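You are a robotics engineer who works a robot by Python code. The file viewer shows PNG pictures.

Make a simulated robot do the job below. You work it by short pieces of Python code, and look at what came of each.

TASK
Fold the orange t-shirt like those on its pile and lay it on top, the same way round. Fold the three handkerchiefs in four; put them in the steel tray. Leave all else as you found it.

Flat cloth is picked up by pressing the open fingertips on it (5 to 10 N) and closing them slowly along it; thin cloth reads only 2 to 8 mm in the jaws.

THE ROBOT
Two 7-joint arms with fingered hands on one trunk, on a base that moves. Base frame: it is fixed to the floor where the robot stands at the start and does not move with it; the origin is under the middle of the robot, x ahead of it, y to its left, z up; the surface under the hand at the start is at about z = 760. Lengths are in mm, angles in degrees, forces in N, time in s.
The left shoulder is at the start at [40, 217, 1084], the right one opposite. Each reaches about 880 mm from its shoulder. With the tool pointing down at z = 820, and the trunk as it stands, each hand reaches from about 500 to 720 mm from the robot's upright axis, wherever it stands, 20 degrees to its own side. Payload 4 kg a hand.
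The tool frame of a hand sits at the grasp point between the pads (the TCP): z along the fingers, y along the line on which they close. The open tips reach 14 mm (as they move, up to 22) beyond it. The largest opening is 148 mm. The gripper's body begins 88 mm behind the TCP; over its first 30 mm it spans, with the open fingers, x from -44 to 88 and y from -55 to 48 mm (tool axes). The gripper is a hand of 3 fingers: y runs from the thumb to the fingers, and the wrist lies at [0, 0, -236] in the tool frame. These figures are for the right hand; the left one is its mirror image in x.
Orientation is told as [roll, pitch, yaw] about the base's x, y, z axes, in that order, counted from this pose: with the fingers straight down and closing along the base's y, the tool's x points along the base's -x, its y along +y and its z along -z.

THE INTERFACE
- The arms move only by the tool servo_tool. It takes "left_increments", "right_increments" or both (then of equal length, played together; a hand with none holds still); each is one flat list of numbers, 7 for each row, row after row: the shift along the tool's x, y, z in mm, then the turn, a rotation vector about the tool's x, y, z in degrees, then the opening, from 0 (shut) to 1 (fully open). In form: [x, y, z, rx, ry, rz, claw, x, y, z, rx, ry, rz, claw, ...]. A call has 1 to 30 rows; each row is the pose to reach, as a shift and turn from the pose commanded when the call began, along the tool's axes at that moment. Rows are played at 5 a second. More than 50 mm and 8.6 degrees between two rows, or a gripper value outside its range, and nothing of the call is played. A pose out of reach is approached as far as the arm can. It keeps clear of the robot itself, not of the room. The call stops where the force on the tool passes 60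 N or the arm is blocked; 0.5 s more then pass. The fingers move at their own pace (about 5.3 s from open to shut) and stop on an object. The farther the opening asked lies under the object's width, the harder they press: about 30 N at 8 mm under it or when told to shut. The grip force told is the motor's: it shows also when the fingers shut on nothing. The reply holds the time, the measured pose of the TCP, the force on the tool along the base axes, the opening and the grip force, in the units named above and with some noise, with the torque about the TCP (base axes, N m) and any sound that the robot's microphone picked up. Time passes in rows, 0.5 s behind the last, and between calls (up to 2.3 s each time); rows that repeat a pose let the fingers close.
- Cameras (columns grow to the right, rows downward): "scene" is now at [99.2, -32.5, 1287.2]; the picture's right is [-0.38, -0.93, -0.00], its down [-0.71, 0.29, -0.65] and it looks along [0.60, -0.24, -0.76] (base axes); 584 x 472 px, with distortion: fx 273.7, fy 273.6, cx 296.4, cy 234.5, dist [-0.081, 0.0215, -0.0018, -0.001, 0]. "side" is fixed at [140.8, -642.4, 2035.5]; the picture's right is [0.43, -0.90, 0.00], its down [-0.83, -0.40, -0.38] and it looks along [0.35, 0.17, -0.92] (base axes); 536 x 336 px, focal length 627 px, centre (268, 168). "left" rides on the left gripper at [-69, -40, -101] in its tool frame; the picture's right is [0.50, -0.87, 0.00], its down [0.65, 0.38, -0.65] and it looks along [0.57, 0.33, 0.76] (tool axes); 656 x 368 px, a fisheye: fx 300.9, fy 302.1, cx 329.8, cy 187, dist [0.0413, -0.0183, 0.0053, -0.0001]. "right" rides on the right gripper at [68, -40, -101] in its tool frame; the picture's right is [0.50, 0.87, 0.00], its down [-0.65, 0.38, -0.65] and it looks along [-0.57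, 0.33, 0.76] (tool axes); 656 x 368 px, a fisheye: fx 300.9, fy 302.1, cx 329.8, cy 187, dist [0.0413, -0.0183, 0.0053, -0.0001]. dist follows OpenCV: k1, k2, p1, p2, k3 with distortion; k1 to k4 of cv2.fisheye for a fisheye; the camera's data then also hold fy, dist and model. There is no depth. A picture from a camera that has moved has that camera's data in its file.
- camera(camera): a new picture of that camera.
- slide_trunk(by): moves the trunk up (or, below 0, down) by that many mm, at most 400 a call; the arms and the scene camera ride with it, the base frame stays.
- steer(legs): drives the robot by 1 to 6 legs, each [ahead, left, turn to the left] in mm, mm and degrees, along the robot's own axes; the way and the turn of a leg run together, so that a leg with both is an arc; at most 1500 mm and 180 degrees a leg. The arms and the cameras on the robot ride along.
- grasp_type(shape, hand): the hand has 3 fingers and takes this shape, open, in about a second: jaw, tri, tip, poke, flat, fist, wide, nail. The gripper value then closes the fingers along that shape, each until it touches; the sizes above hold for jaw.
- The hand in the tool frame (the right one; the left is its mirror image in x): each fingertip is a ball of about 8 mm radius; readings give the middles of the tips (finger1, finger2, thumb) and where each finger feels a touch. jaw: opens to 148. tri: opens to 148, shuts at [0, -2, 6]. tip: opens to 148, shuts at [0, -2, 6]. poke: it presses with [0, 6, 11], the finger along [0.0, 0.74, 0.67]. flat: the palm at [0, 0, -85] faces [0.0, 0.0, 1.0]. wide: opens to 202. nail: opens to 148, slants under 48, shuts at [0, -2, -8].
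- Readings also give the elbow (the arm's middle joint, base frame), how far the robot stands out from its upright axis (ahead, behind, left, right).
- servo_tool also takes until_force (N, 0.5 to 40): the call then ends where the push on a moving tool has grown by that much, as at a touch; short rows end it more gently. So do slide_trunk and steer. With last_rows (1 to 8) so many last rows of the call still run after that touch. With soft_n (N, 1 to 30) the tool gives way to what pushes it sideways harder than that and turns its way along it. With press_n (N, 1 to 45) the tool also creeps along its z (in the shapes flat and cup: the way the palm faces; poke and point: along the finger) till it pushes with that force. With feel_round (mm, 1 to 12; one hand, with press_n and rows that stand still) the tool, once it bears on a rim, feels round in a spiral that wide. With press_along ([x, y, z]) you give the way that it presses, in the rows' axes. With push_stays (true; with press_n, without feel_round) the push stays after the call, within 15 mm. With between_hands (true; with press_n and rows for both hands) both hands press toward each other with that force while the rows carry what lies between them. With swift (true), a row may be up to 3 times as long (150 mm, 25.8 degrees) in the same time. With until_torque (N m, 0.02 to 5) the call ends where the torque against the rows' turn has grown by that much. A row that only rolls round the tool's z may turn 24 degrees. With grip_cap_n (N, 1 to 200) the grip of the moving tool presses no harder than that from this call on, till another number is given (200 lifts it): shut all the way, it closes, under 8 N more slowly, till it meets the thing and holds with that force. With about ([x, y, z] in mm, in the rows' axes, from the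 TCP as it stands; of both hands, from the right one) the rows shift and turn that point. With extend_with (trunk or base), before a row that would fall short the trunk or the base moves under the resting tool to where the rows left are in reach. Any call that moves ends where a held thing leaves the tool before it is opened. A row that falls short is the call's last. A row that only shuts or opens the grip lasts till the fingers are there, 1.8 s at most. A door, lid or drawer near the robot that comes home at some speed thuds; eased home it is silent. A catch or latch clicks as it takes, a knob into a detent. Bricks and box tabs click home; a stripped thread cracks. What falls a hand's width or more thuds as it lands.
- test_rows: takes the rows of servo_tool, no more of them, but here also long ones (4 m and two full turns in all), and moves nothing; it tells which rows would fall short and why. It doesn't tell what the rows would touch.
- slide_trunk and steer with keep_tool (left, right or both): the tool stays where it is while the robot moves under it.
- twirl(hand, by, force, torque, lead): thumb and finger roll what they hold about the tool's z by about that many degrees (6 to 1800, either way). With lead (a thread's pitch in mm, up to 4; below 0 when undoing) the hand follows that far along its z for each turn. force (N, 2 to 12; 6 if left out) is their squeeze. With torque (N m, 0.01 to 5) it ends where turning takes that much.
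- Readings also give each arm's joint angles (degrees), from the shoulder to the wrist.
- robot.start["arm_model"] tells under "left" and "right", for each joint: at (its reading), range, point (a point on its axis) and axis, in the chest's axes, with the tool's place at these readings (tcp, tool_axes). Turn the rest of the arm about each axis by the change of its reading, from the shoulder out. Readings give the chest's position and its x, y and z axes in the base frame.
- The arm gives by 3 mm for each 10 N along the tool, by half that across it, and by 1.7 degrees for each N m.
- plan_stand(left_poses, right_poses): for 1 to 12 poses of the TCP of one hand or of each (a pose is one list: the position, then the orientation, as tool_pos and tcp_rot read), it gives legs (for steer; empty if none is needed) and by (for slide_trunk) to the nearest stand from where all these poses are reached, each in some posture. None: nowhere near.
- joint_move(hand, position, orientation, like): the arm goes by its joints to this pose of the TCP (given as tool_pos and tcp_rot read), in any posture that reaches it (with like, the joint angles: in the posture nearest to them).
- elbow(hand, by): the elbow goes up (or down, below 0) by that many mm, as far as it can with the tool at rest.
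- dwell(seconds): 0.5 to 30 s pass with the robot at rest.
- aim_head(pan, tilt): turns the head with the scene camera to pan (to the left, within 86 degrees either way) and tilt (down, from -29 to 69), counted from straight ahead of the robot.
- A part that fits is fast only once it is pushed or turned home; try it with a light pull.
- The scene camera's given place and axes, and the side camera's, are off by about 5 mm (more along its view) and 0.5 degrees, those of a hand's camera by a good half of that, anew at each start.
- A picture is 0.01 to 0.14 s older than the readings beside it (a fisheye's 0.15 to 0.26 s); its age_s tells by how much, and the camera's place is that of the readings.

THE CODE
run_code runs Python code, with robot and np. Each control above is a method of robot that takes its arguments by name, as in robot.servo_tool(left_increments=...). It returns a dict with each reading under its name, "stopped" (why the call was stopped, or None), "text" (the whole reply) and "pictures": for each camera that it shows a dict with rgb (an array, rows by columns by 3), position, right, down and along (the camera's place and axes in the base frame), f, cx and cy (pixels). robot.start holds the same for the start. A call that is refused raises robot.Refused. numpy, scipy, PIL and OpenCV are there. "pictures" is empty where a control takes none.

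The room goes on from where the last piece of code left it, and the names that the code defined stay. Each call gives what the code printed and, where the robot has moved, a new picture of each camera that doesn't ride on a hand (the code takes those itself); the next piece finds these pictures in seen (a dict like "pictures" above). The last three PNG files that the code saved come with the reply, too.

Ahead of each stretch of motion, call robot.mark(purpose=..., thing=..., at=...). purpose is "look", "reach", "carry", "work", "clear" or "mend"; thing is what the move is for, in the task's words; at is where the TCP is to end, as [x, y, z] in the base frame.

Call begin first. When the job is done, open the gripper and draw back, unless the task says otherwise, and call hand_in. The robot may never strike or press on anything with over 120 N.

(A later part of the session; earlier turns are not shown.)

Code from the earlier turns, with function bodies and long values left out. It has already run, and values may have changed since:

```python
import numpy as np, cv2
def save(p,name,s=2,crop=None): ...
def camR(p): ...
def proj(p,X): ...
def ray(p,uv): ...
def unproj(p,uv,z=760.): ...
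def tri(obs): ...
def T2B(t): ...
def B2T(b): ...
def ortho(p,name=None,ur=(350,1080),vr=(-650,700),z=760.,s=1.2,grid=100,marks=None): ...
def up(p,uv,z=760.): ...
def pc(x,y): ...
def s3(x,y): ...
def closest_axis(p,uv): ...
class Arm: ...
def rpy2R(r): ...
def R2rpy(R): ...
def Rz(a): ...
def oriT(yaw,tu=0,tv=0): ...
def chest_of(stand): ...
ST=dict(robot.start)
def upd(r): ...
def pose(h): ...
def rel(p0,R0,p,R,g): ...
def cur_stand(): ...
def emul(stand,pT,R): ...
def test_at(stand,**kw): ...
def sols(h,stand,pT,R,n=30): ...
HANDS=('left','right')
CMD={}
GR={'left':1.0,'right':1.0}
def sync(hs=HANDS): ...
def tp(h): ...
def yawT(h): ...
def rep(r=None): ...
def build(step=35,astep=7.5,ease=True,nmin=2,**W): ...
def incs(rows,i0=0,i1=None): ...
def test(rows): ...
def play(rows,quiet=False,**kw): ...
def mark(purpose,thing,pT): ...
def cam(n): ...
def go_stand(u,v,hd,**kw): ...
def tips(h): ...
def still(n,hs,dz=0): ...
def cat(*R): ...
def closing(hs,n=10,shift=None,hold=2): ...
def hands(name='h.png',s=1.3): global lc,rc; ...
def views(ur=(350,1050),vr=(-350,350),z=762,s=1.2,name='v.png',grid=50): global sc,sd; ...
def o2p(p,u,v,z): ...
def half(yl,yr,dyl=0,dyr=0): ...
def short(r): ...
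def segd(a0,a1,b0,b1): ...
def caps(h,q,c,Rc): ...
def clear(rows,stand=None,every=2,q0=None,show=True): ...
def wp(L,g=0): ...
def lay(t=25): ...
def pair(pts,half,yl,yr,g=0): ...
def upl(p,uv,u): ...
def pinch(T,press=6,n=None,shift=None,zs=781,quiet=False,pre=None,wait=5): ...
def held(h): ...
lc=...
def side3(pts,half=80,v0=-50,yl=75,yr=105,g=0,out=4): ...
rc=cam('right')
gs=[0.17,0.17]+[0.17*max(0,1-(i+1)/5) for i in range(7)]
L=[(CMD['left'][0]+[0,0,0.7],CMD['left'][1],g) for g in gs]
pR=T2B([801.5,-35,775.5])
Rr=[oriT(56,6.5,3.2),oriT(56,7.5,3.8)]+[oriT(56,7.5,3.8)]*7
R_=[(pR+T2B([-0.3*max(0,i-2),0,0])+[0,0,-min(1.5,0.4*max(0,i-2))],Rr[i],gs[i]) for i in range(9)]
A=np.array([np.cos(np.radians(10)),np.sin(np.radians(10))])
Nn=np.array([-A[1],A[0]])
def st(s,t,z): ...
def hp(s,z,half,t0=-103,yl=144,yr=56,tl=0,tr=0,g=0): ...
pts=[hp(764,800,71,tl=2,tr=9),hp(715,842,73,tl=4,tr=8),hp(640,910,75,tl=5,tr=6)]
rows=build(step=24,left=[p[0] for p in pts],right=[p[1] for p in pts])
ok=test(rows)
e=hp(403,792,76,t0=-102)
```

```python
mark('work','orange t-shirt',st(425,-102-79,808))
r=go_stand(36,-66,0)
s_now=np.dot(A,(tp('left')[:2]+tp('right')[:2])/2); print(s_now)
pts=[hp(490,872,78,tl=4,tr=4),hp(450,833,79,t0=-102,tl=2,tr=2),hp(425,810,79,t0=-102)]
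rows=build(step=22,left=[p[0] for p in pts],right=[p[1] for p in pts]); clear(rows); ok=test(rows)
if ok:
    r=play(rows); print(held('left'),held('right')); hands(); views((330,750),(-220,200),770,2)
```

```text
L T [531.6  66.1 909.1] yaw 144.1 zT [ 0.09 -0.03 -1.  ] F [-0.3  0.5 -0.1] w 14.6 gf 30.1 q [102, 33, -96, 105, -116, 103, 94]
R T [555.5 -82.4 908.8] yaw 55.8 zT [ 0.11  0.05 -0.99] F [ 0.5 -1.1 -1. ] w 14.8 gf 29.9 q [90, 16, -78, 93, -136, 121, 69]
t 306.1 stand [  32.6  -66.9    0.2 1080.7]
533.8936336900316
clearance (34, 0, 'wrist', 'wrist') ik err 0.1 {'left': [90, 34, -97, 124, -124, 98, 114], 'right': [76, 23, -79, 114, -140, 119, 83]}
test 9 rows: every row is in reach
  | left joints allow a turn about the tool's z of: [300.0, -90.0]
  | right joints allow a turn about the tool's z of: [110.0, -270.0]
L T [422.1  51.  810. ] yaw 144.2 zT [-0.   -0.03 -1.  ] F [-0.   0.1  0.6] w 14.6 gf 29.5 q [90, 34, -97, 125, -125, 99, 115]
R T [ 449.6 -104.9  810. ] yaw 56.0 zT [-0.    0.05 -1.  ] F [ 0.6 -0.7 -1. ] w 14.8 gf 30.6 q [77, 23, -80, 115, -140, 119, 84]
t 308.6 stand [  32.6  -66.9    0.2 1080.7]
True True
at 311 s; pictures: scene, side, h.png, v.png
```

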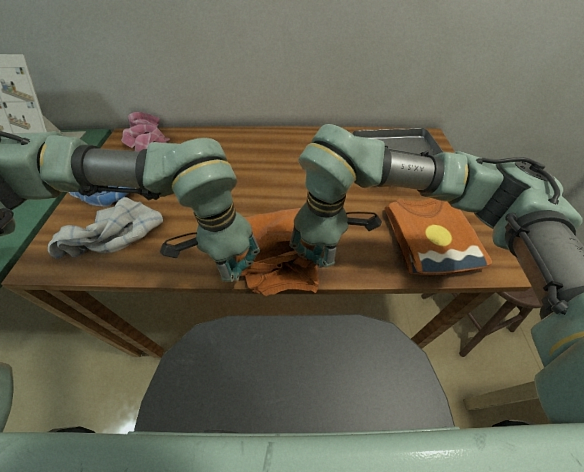

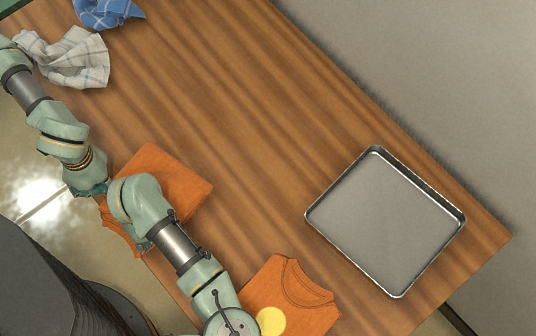

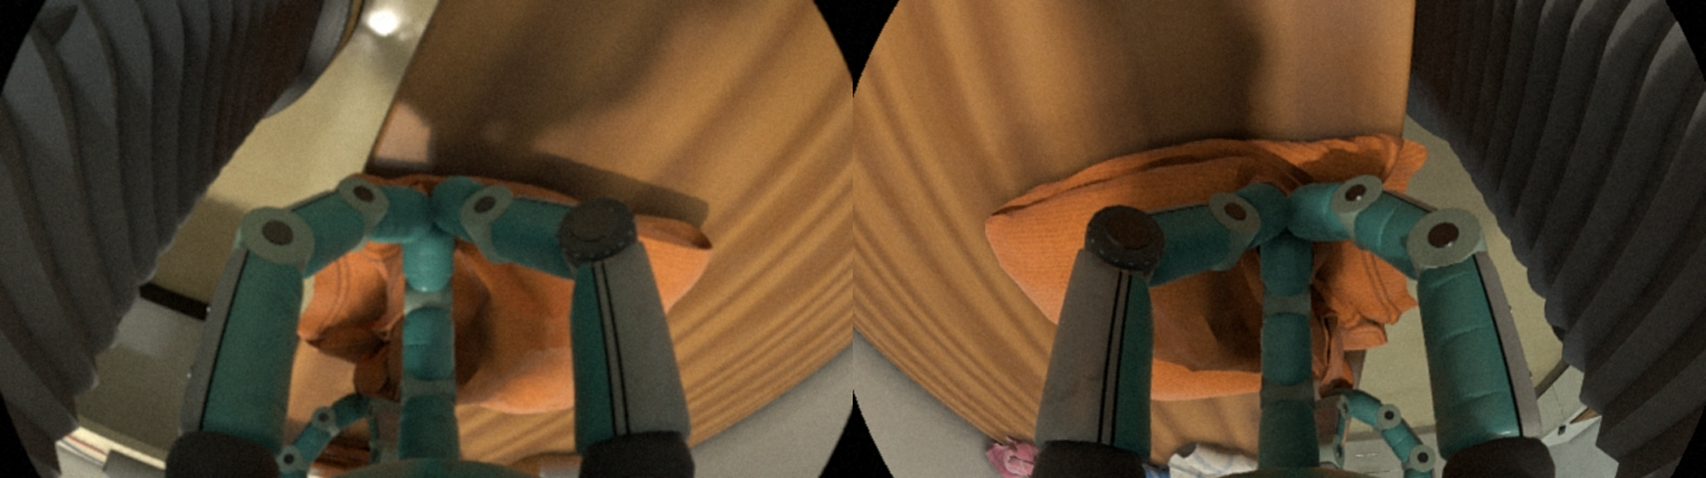

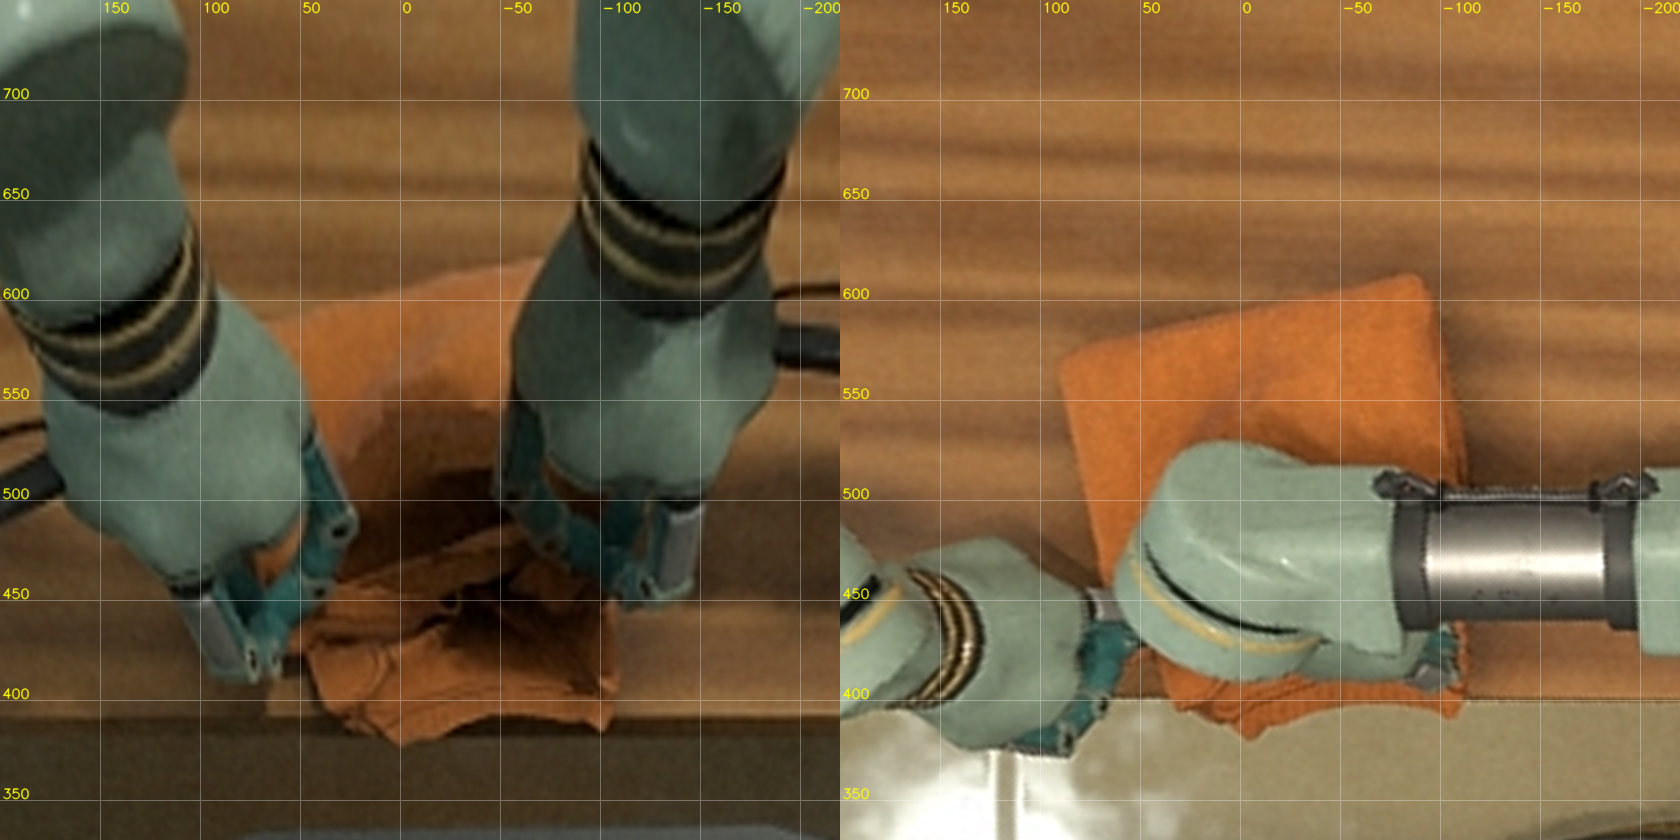

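```python
mark('work','orange t-shirt',(418,-99,795))
W=dict(left=[([414,44,802],oriT(138,0,-3),0),([410,40,793],oriT(134,0,-4),0)],right=[([430,-103,804],oriT(60,0,3),0),([416,-100,795],oriT(62,0,4),0)])
rows=build(step=10,**W); clear(rows); ok=test(rows)
if ok:
    r=play(rows); print(held('left'),held('right')); hands(); views((330,750),(-220,200),775,2)
```

```text
clearance (37, 4, 'wrist', 'wrist') ik err 0.4 {'left': [88, 34, -98, 126, -126, 95, 108], 'right': [74, 23, -81, 120, -141, 118, 84]}
test 6 rows: every row is in reach
  | left joints allow a turn about the tool's z of: [300.0, -100.0]
  | right joints allow a turn about the tool's z of: [100.0, -280.0]
L T [410.2  40.1 793.1] yaw 134.0 zT [ 0.   -0.07 -1.  ] F [-0.6  0.8  0. ] w 14.6 gf 30.2 q [88, 34, -98, 127, -127, 96, 109]
R T [ 416.1 -100.4  795.3] yaw 62.2 zT [-0.    0.07 -1.  ] F [ 0.7 -1.1 -0.8] w 14.6 gf 29.7 q [74, 23, -81, 121, -141, 118, 84]
t 312.3 stand [  32.6  -66.9    0.2 1080.7]
True True
at 312 s; pictures: scene, side, h.png, v.png
```

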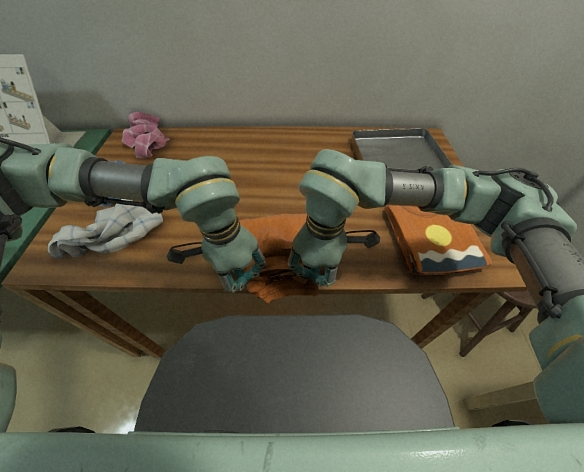

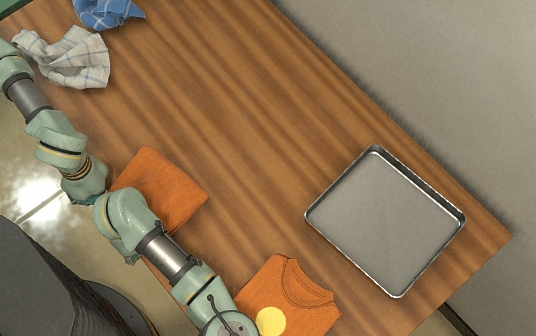

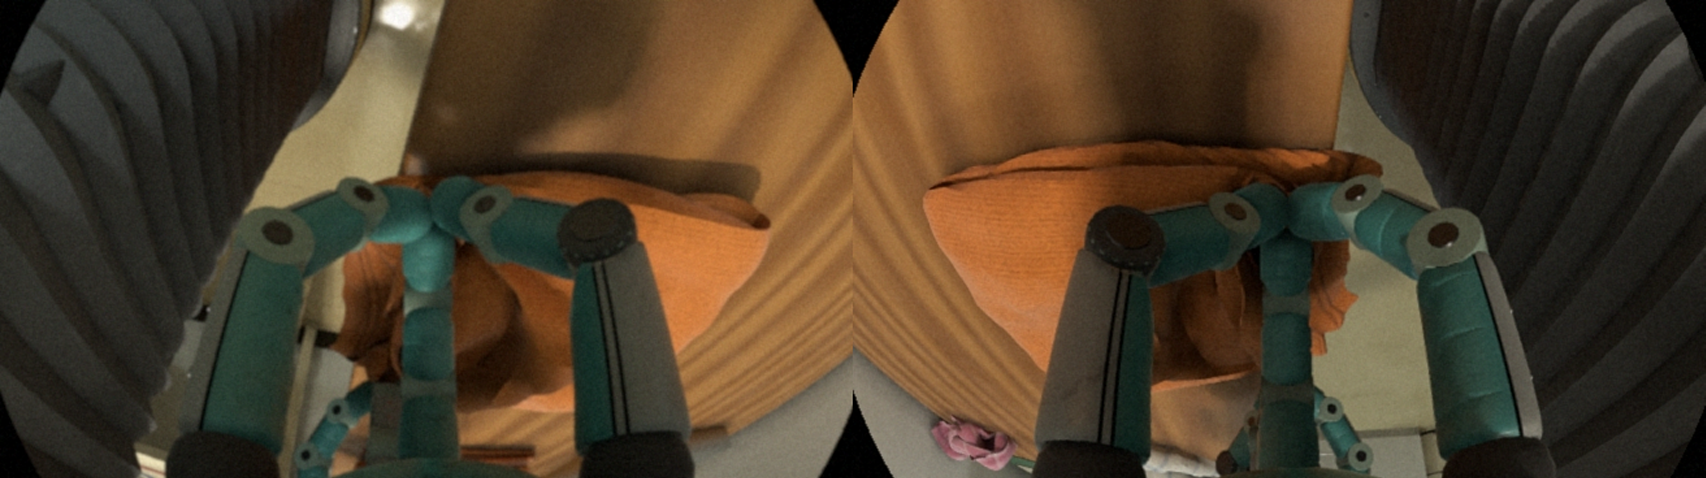

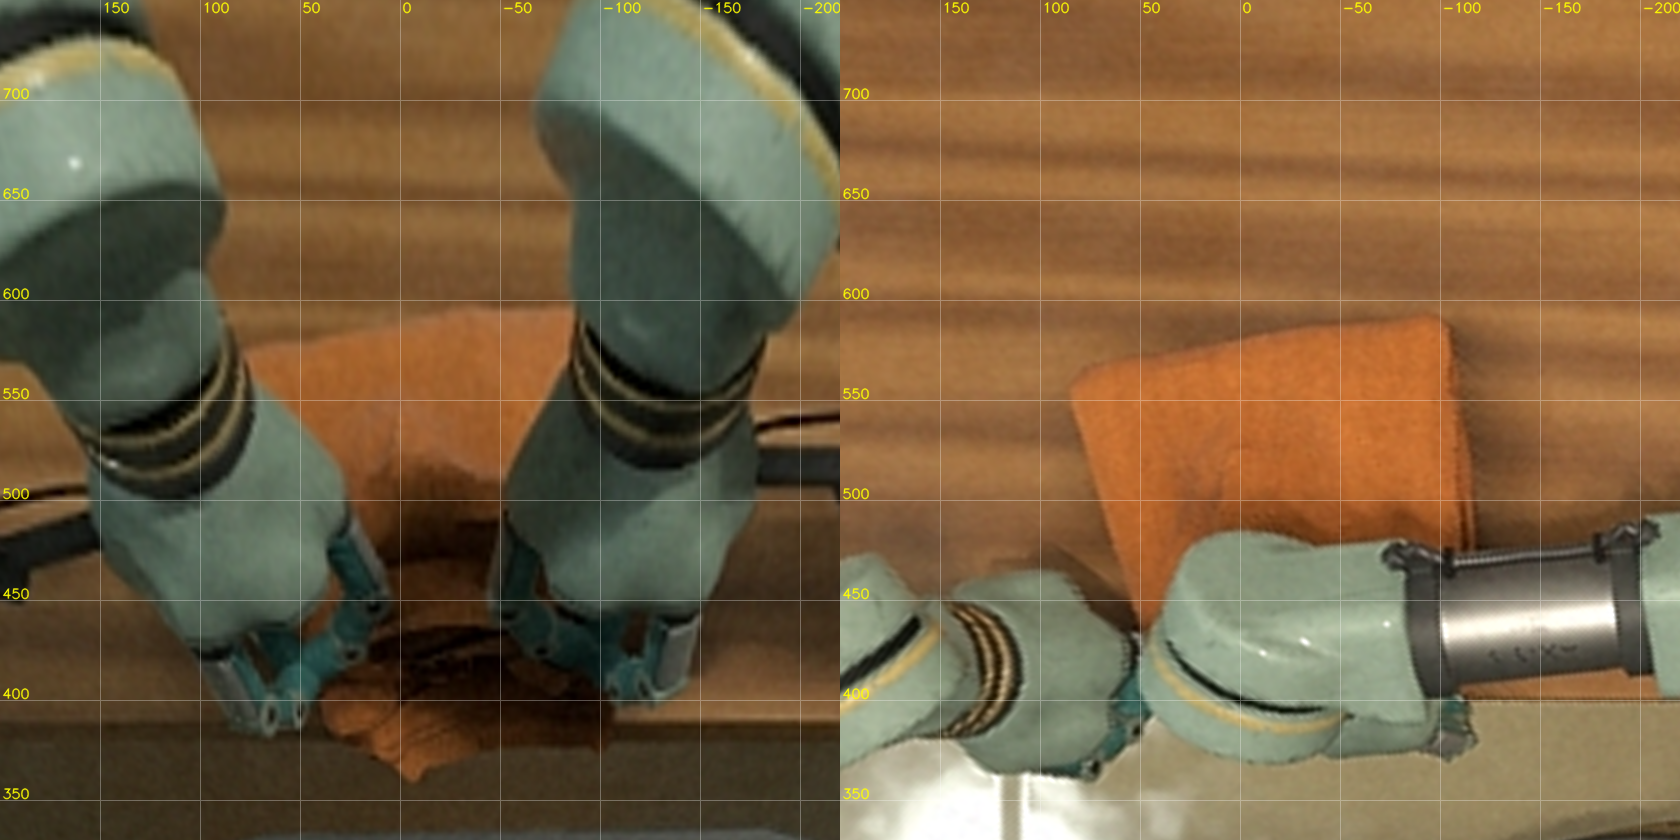

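```python
mark('reach','orange t-shirt',(424,-96,818))
W=dict(left=[([409,40,792],oriT(134,0,-4),0.12),([410,40,803],oriT(130,0,-4),0.2),([420,34,820],oriT(122,0,-4),0.25)],right=[([414,-100,794],oriT(62,0,4),0.12),([415,-100,805],oriT(62,0,4),0.2),([422,-96,820],oriT(62,0,4),0.25)])
rows=build(step=14,**W); clear(rows); ok=test(rows)
if ok:
    r=play(rows); hands(s=1.4); views((330,750),(-220,200),775,2)
    save(np.hstack([ortho(lc,None,(340,560),(-160,120),772,3,20),ortho(rc,None,(340,560),(-160,120),772,3,20)]),'o.png',1)
```

```text
clearance (27, 7, 'wrist', 'wrist') ik err 0.1 {'left': [92, 33, -98, 124, -121, 95, 95], 'right': [77, 22, -79, 119, -139, 119, 83]}
test 8 rows: every row is in reach
  | left joints allow a turn about the tool's z of: [280.0, -110.0]
  | right joints allow a turn about the tool's z of: [110.0, -280.0]
L T [420.1  33.8 819.9] yaw 121.9 zT [-0.   -0.07 -1.  ] F [-0.8  0.3 -0.1] w 37.0 gf 0.2 q [92, 33, -98, 125, -122, 95, 96]
R T [422.  -96.4 820.2] yaw 62.2 zT [-0.    0.07 -1.  ] F [ 0.2 -0.9 -1.3] w 37.6 gf 0.2 q [77, 22, -79, 120, -139, 120, 84]
t 315.2 stand [  32.6  -66.9    0.2 1080.7]
at 315 s; pictures: scene, side, h.png, v.png, o.png
```

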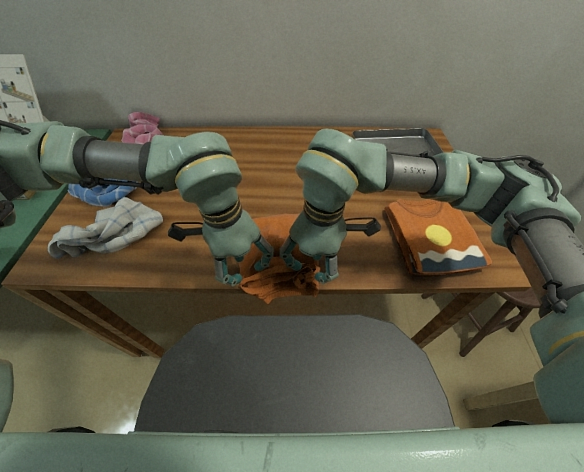

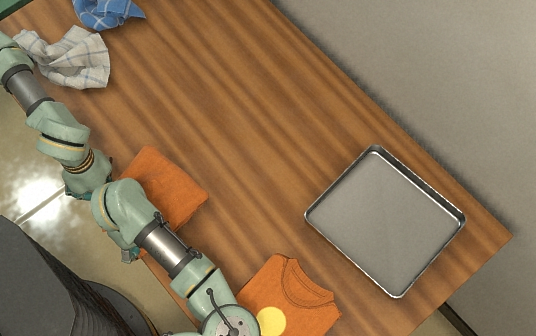

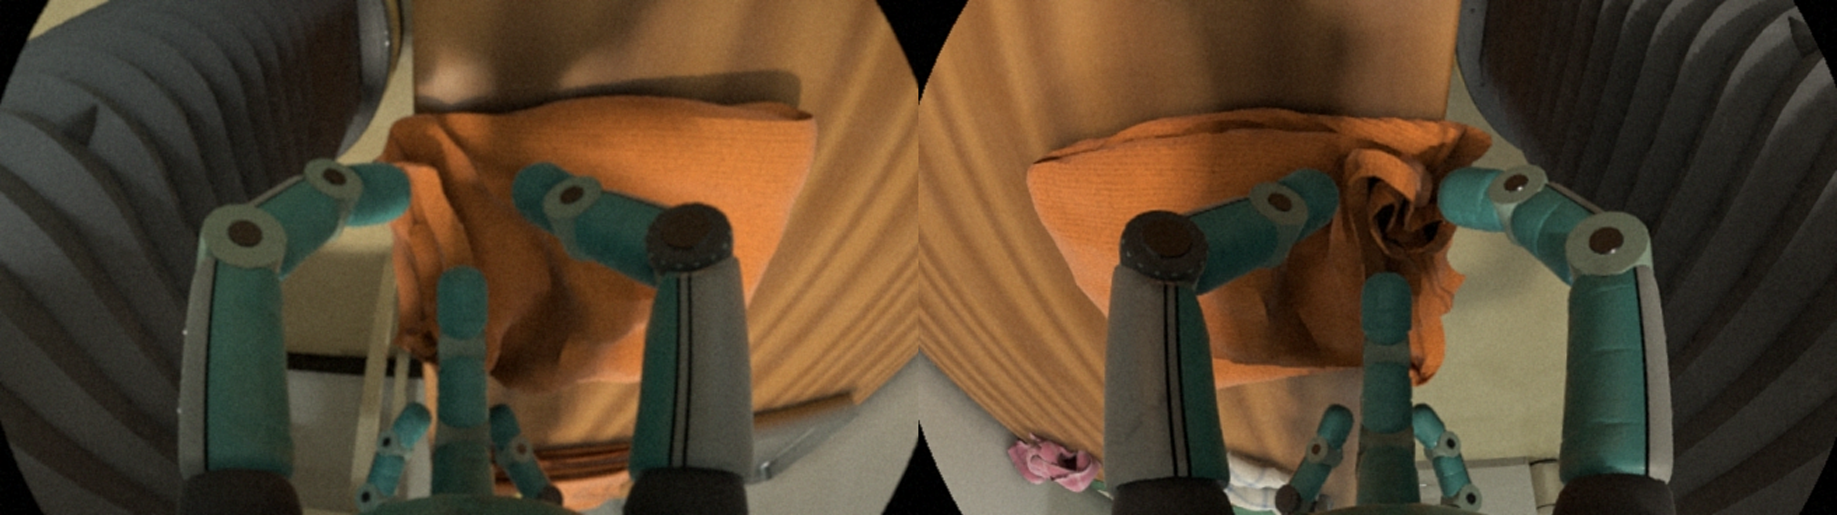

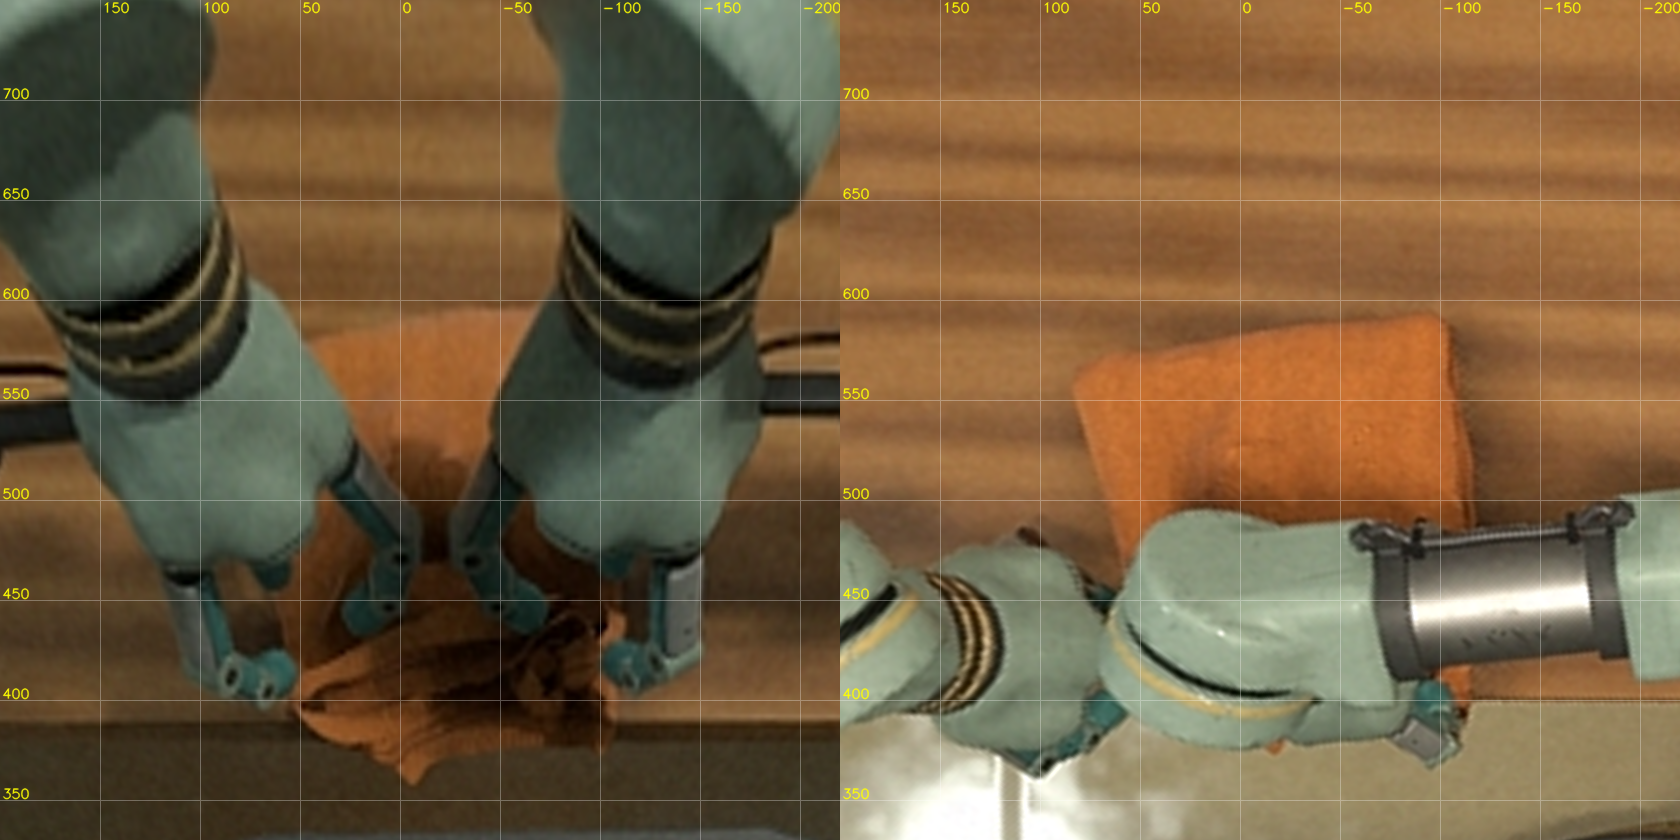

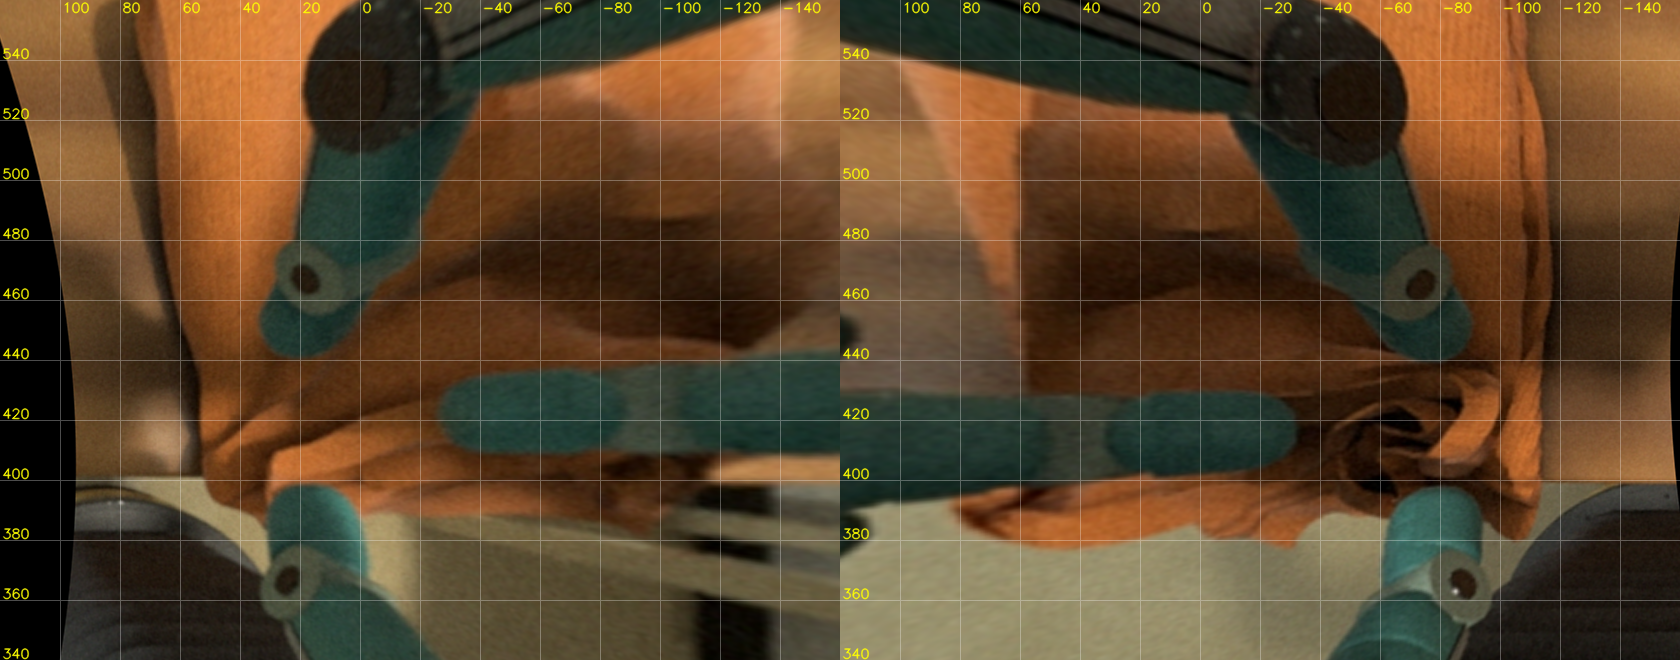

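```python
mark('reach','orange t-shirt',(427,-97,780))
T={'left':(427.5,30,129,787,0,-5),'right':(426.5,-97,58,787,0,5)}
rows=build(step=16,left=[([427.5,26,778],oriT(129,0,-5),0.23)],right=[([426.5,-93,778],oriT(58,0,5),0.23)]); clear(rows); ok=test(rows)
if ok:
    r=pinch(T,press=7,pre={'left':[([427,31,806],oriT(128,0,-5),0.23)],'right':[([426,-97,806],oriT(59,0,5),0.23)]},shift={'left':(0,-4,0),'right':(0,4,0)},wait=7)
    print(held('left'),held('right')); hands(s=1.4)
```

```text
clearance (19, 4, 'palm', 'palm') ik err 0.4 {'left': [86, 32, -99, 121, -126, 93, 102], 'right': [72, 23, -81, 117, -143, 116, 86]}
test 5 rows: every row is in reach
  | left joints allow a turn about the tool's z of: [290.0, -100.0]
  | right joints allow a turn about the tool's z of: [100.0, -290.0]
L T [427.6  25.9 777.9] yaw 128.8 zT [-0.   -0.08 -1.  ] F [-0.2  1.9  6. ] w 16.8 gf 30.0 q [86, 32, -99, 122, -127, 93, 102]
R T [426.4 -93.1 776.3] yaw 58.2 zT [-0.    0.09 -1.  ] F [ 0.9 -2.5  6.6] w 18.8 gf 30.1 q [72, 22, -81, 118, -143, 116, 87]
t 322.1 stand [  32.6  -66.9    0.2 1080.9]
True True
at 322 s; pictures: scene, side, h.png
```

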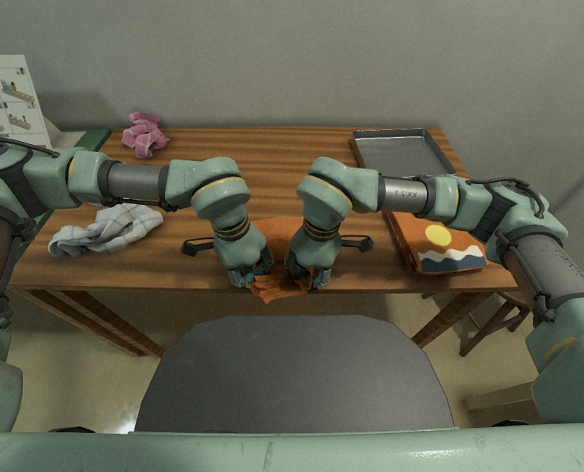

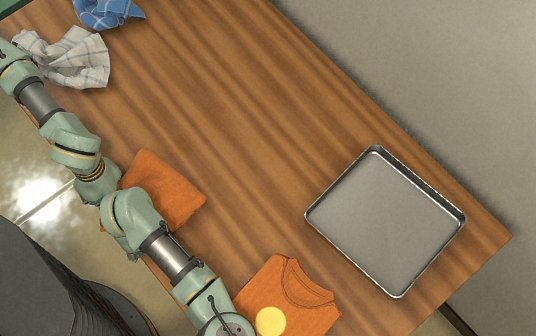

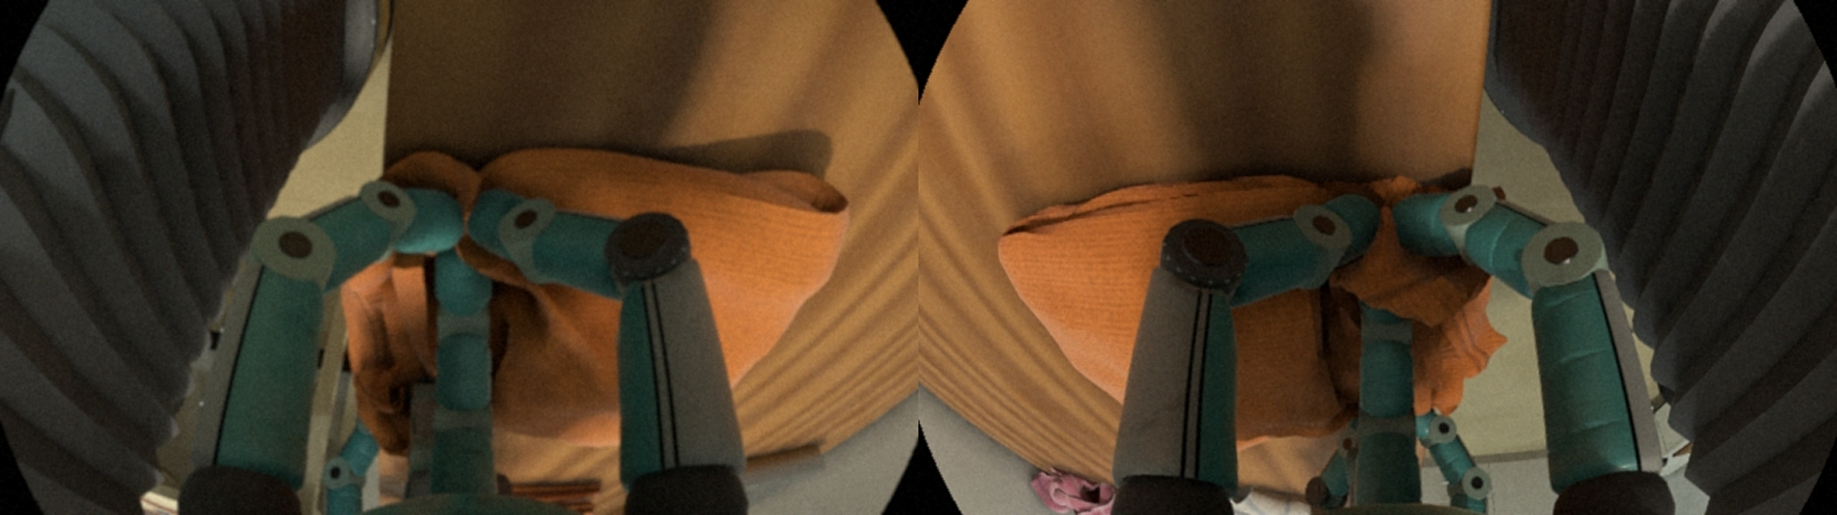

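```python
mark('carry','orange t-shirt',(462,-91,838))
W=dict(left=[([431,26,795],oriT(129,0,-5),0),([458,29,838],oriT(129,0,-5),0)],right=[([431,-93,795],oriT(58,0,5),0),([462,-91,838],oriT(58,0,5),0)])
rows=build(step=14,**W); clear(rows); ok=test(rows)
if ok:
    r=play(rows); print(held('left'),held('right')); hands(s=1.4); sc=cam('scene'); save(sc,'s.png',5,(190,180,370,320))
```

```text
clearance (19, 2, 'palm', 'palm') ik err 0.1 {'left': [93, 32, -96, 116, -118, 96, 94], 'right': [79, 21, -78, 111, -136, 118, 80]}
test 8 rows: every row is in reach
  | left joints allow a turn about the tool's z of: [270.0, -110.0]
  | right joints allow a turn about the tool's z of: [110.0, -270.0]
L T [458.2  28.7 838.4] yaw 128.9 zT [ 0.   -0.09 -1.  ] F [-0.4 -0.1 -0.7] w 16.4 gf 29.4 q [93, 32, -95, 118, -119, 97, 94]
R T [461.8 -89.9 837.8] yaw 58.2 zT [-0.    0.09 -1.  ] F [ 0.4 -0.2 -1. ] w 18.5 gf 30.2 q [80, 21, -78, 112, -136, 119, 81]
t 324.3 stand [  32.6  -66.9    0.2 1080.7]
True True
at 325 s; pictures: scene, side, h.png, s.png
```

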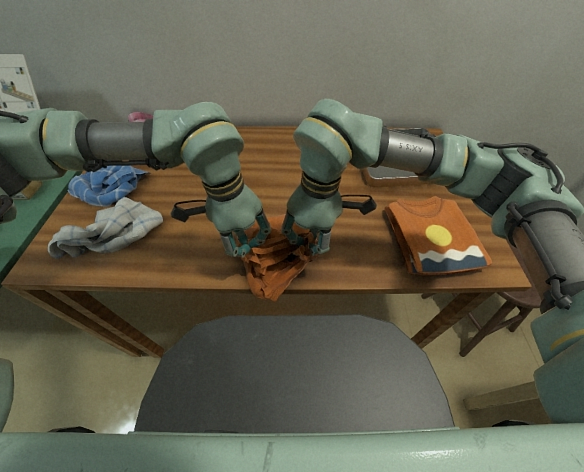

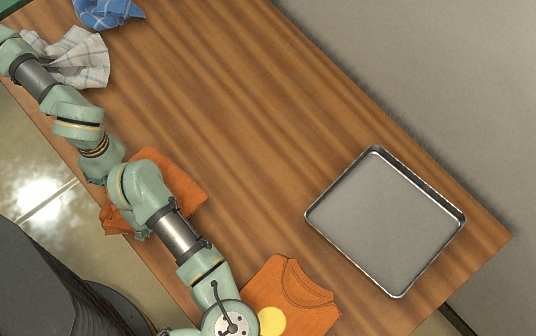

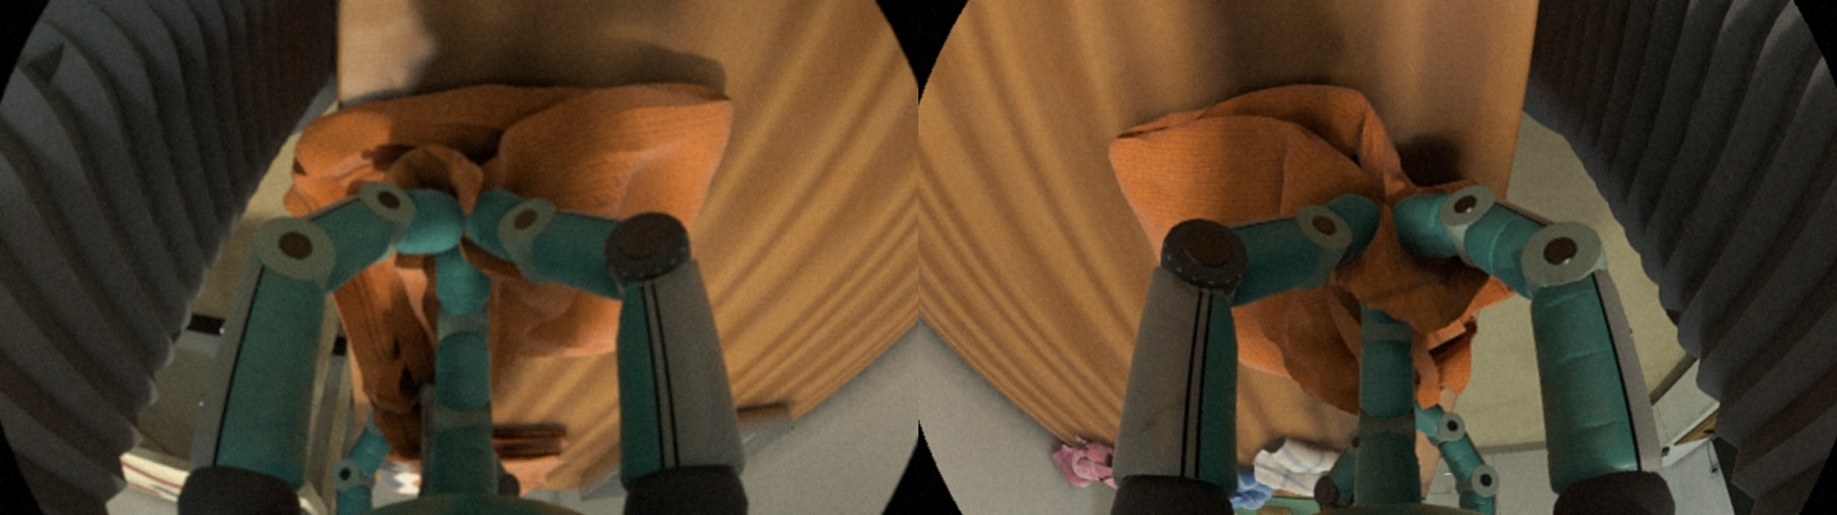

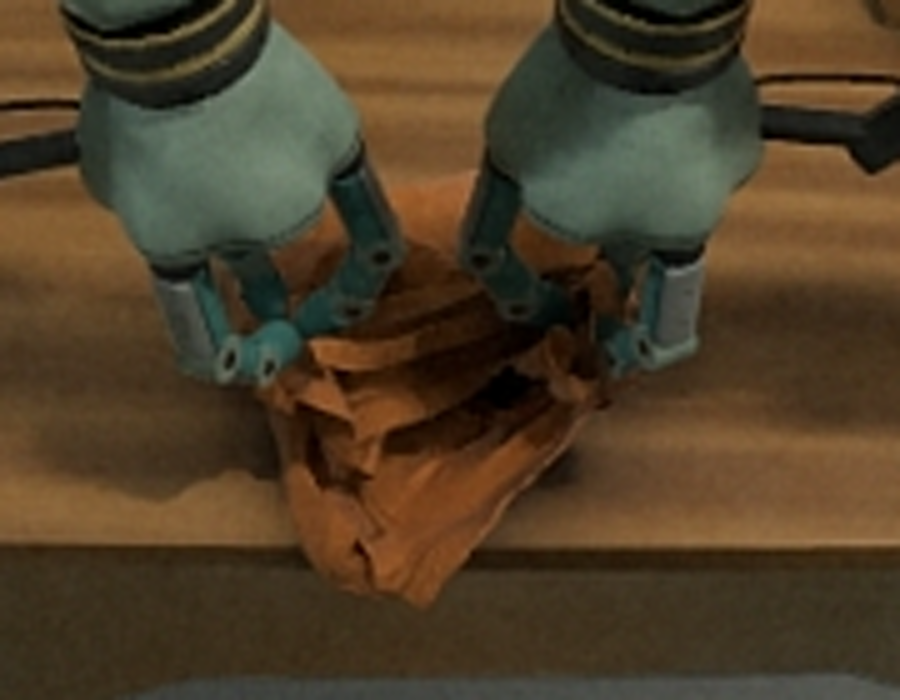

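```python
sd=cam('side')
save(np.hstack([ortho(lc,None,(330,620),(-140,130),765,3,20),ortho(sd,None,(330,620),(-140,130),765,3,20)]),'o.png',1)
save(lc,'h.png',2.4)
```

```text
at 325 s; pictures: o.png, h.png
```

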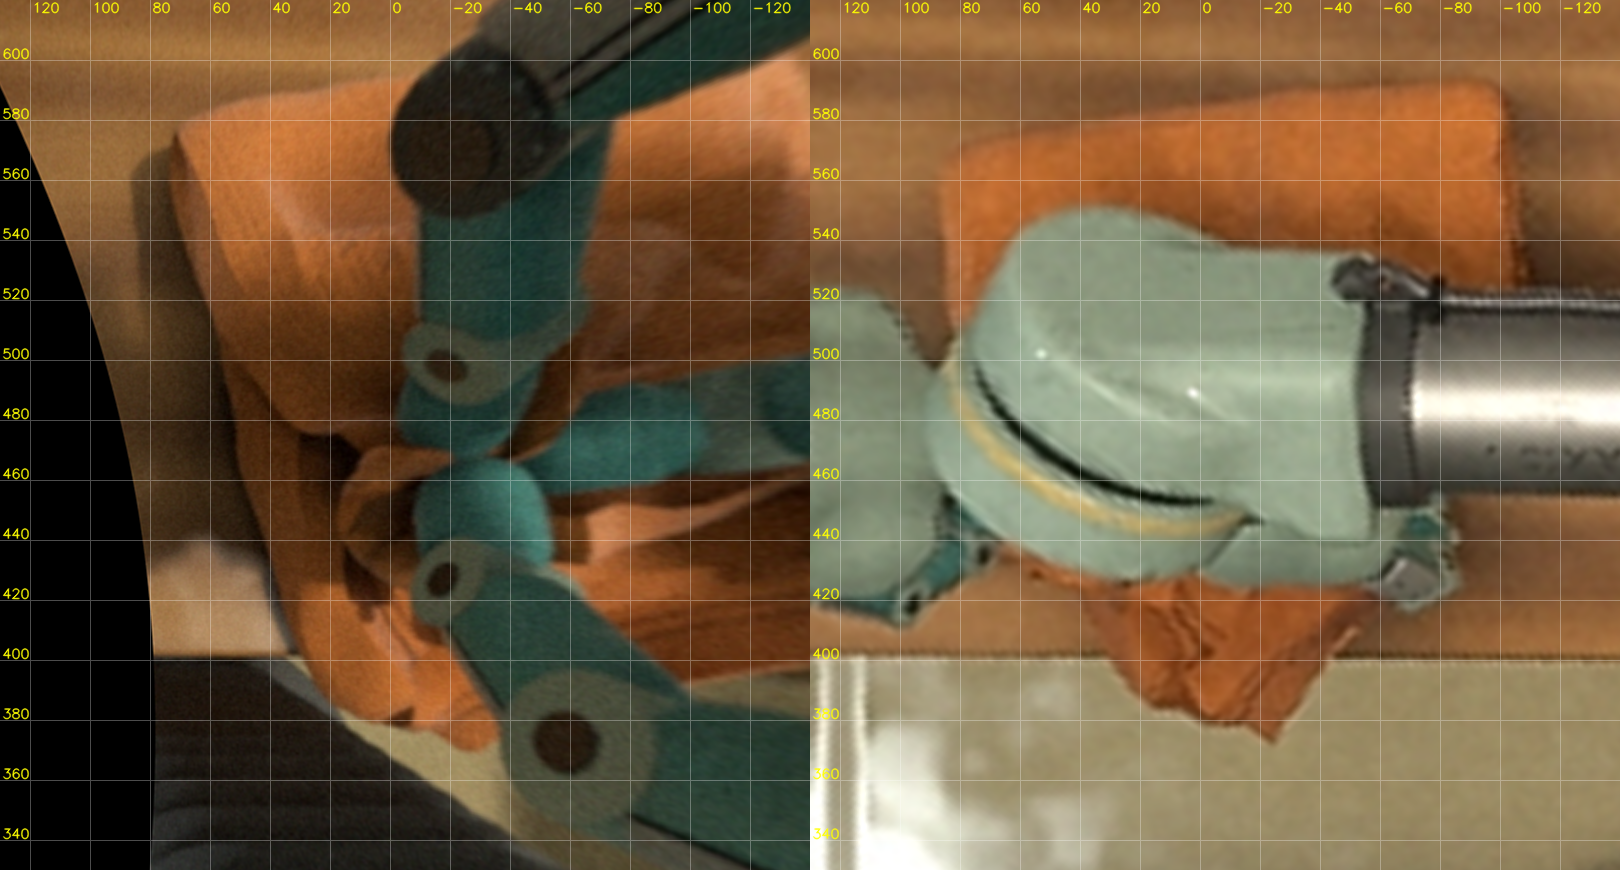

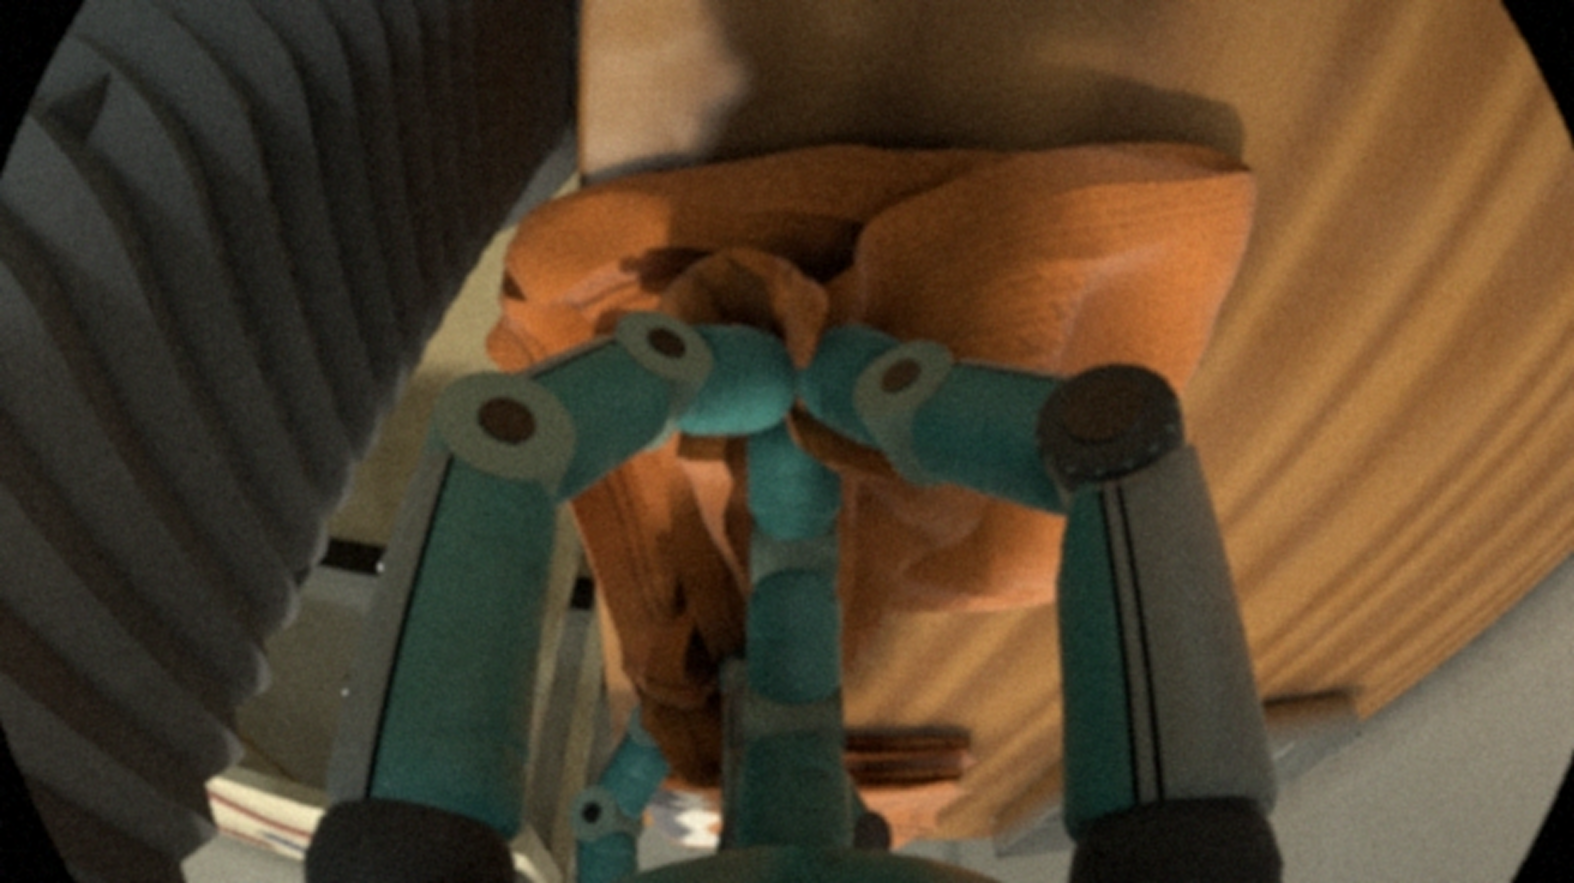

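```python
mark('mend','orange t-shirt',(429,24,806))
W=dict(left=[([440,20,818],oriT(133,0,-5),0),([421,13,795],oriT(138,0,-5),0),([421,13,795],oriT(138,0,-5),0.13),([423,16,806],oriT(139,0,-5),0.22),([429,25,812],oriT(140,0,-5),0.24)],
       right=[([448,-100,820],oriT(58,0,5),0),([434,-107,796],oriT(58,0,5),0),([434,-107,794],oriT(58,0,5),0),([434,-106,792],oriT(58,0,5),0),([434,-104,790],oriT(58,0,5),0)])
rows=build(step=14,**W); clear(rows); ok=test(rows)
if ok:
    r=play(rows); print(held('left'),held('right')); hands(s=1.4); sc=cam('scene')
    save(np.hstack([ortho(lc,None,(330,620),(-140,130),767,3,20,marks=None),ortho(sc,None,(330,620),(-140,130),767,3,20)]),'o.png',1)
```

```text
clearance (20, 0, 'palm', 'palm') ik err 0.4 {'left': [88, 32, -95, 122, -124, 97, 111], 'right': [73, 24, -80, 117, -141, 115, 85]}
test 12 rows: every row is in reach
  | left joints allow a turn about the tool's z of: [290.0, -90.0]
  | right joints allow a turn about the tool's z of: [100.0, -280.0]
L T [429.6  24.9 811.8] yaw 140.2 zT [ 0.   -0.09 -1.  ] F [-0.6  0.3  0.2] w 34.7 gf 0.0 q [88, 32, -94, 123, -125, 98, 111]
R T [ 434.  -103.8  790.1] yaw 58.2 zT [-0.    0.09 -1.  ] F [ 0.7 -1.2 -1.1] w 18.5 gf 30.0 q [74, 24, -80, 118, -141, 116, 85]
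t 327.9 stand [  32.6  -66.9    0.2 1080.7]
False True
at 330 s; pictures: scene, side, h.png, o.png
```

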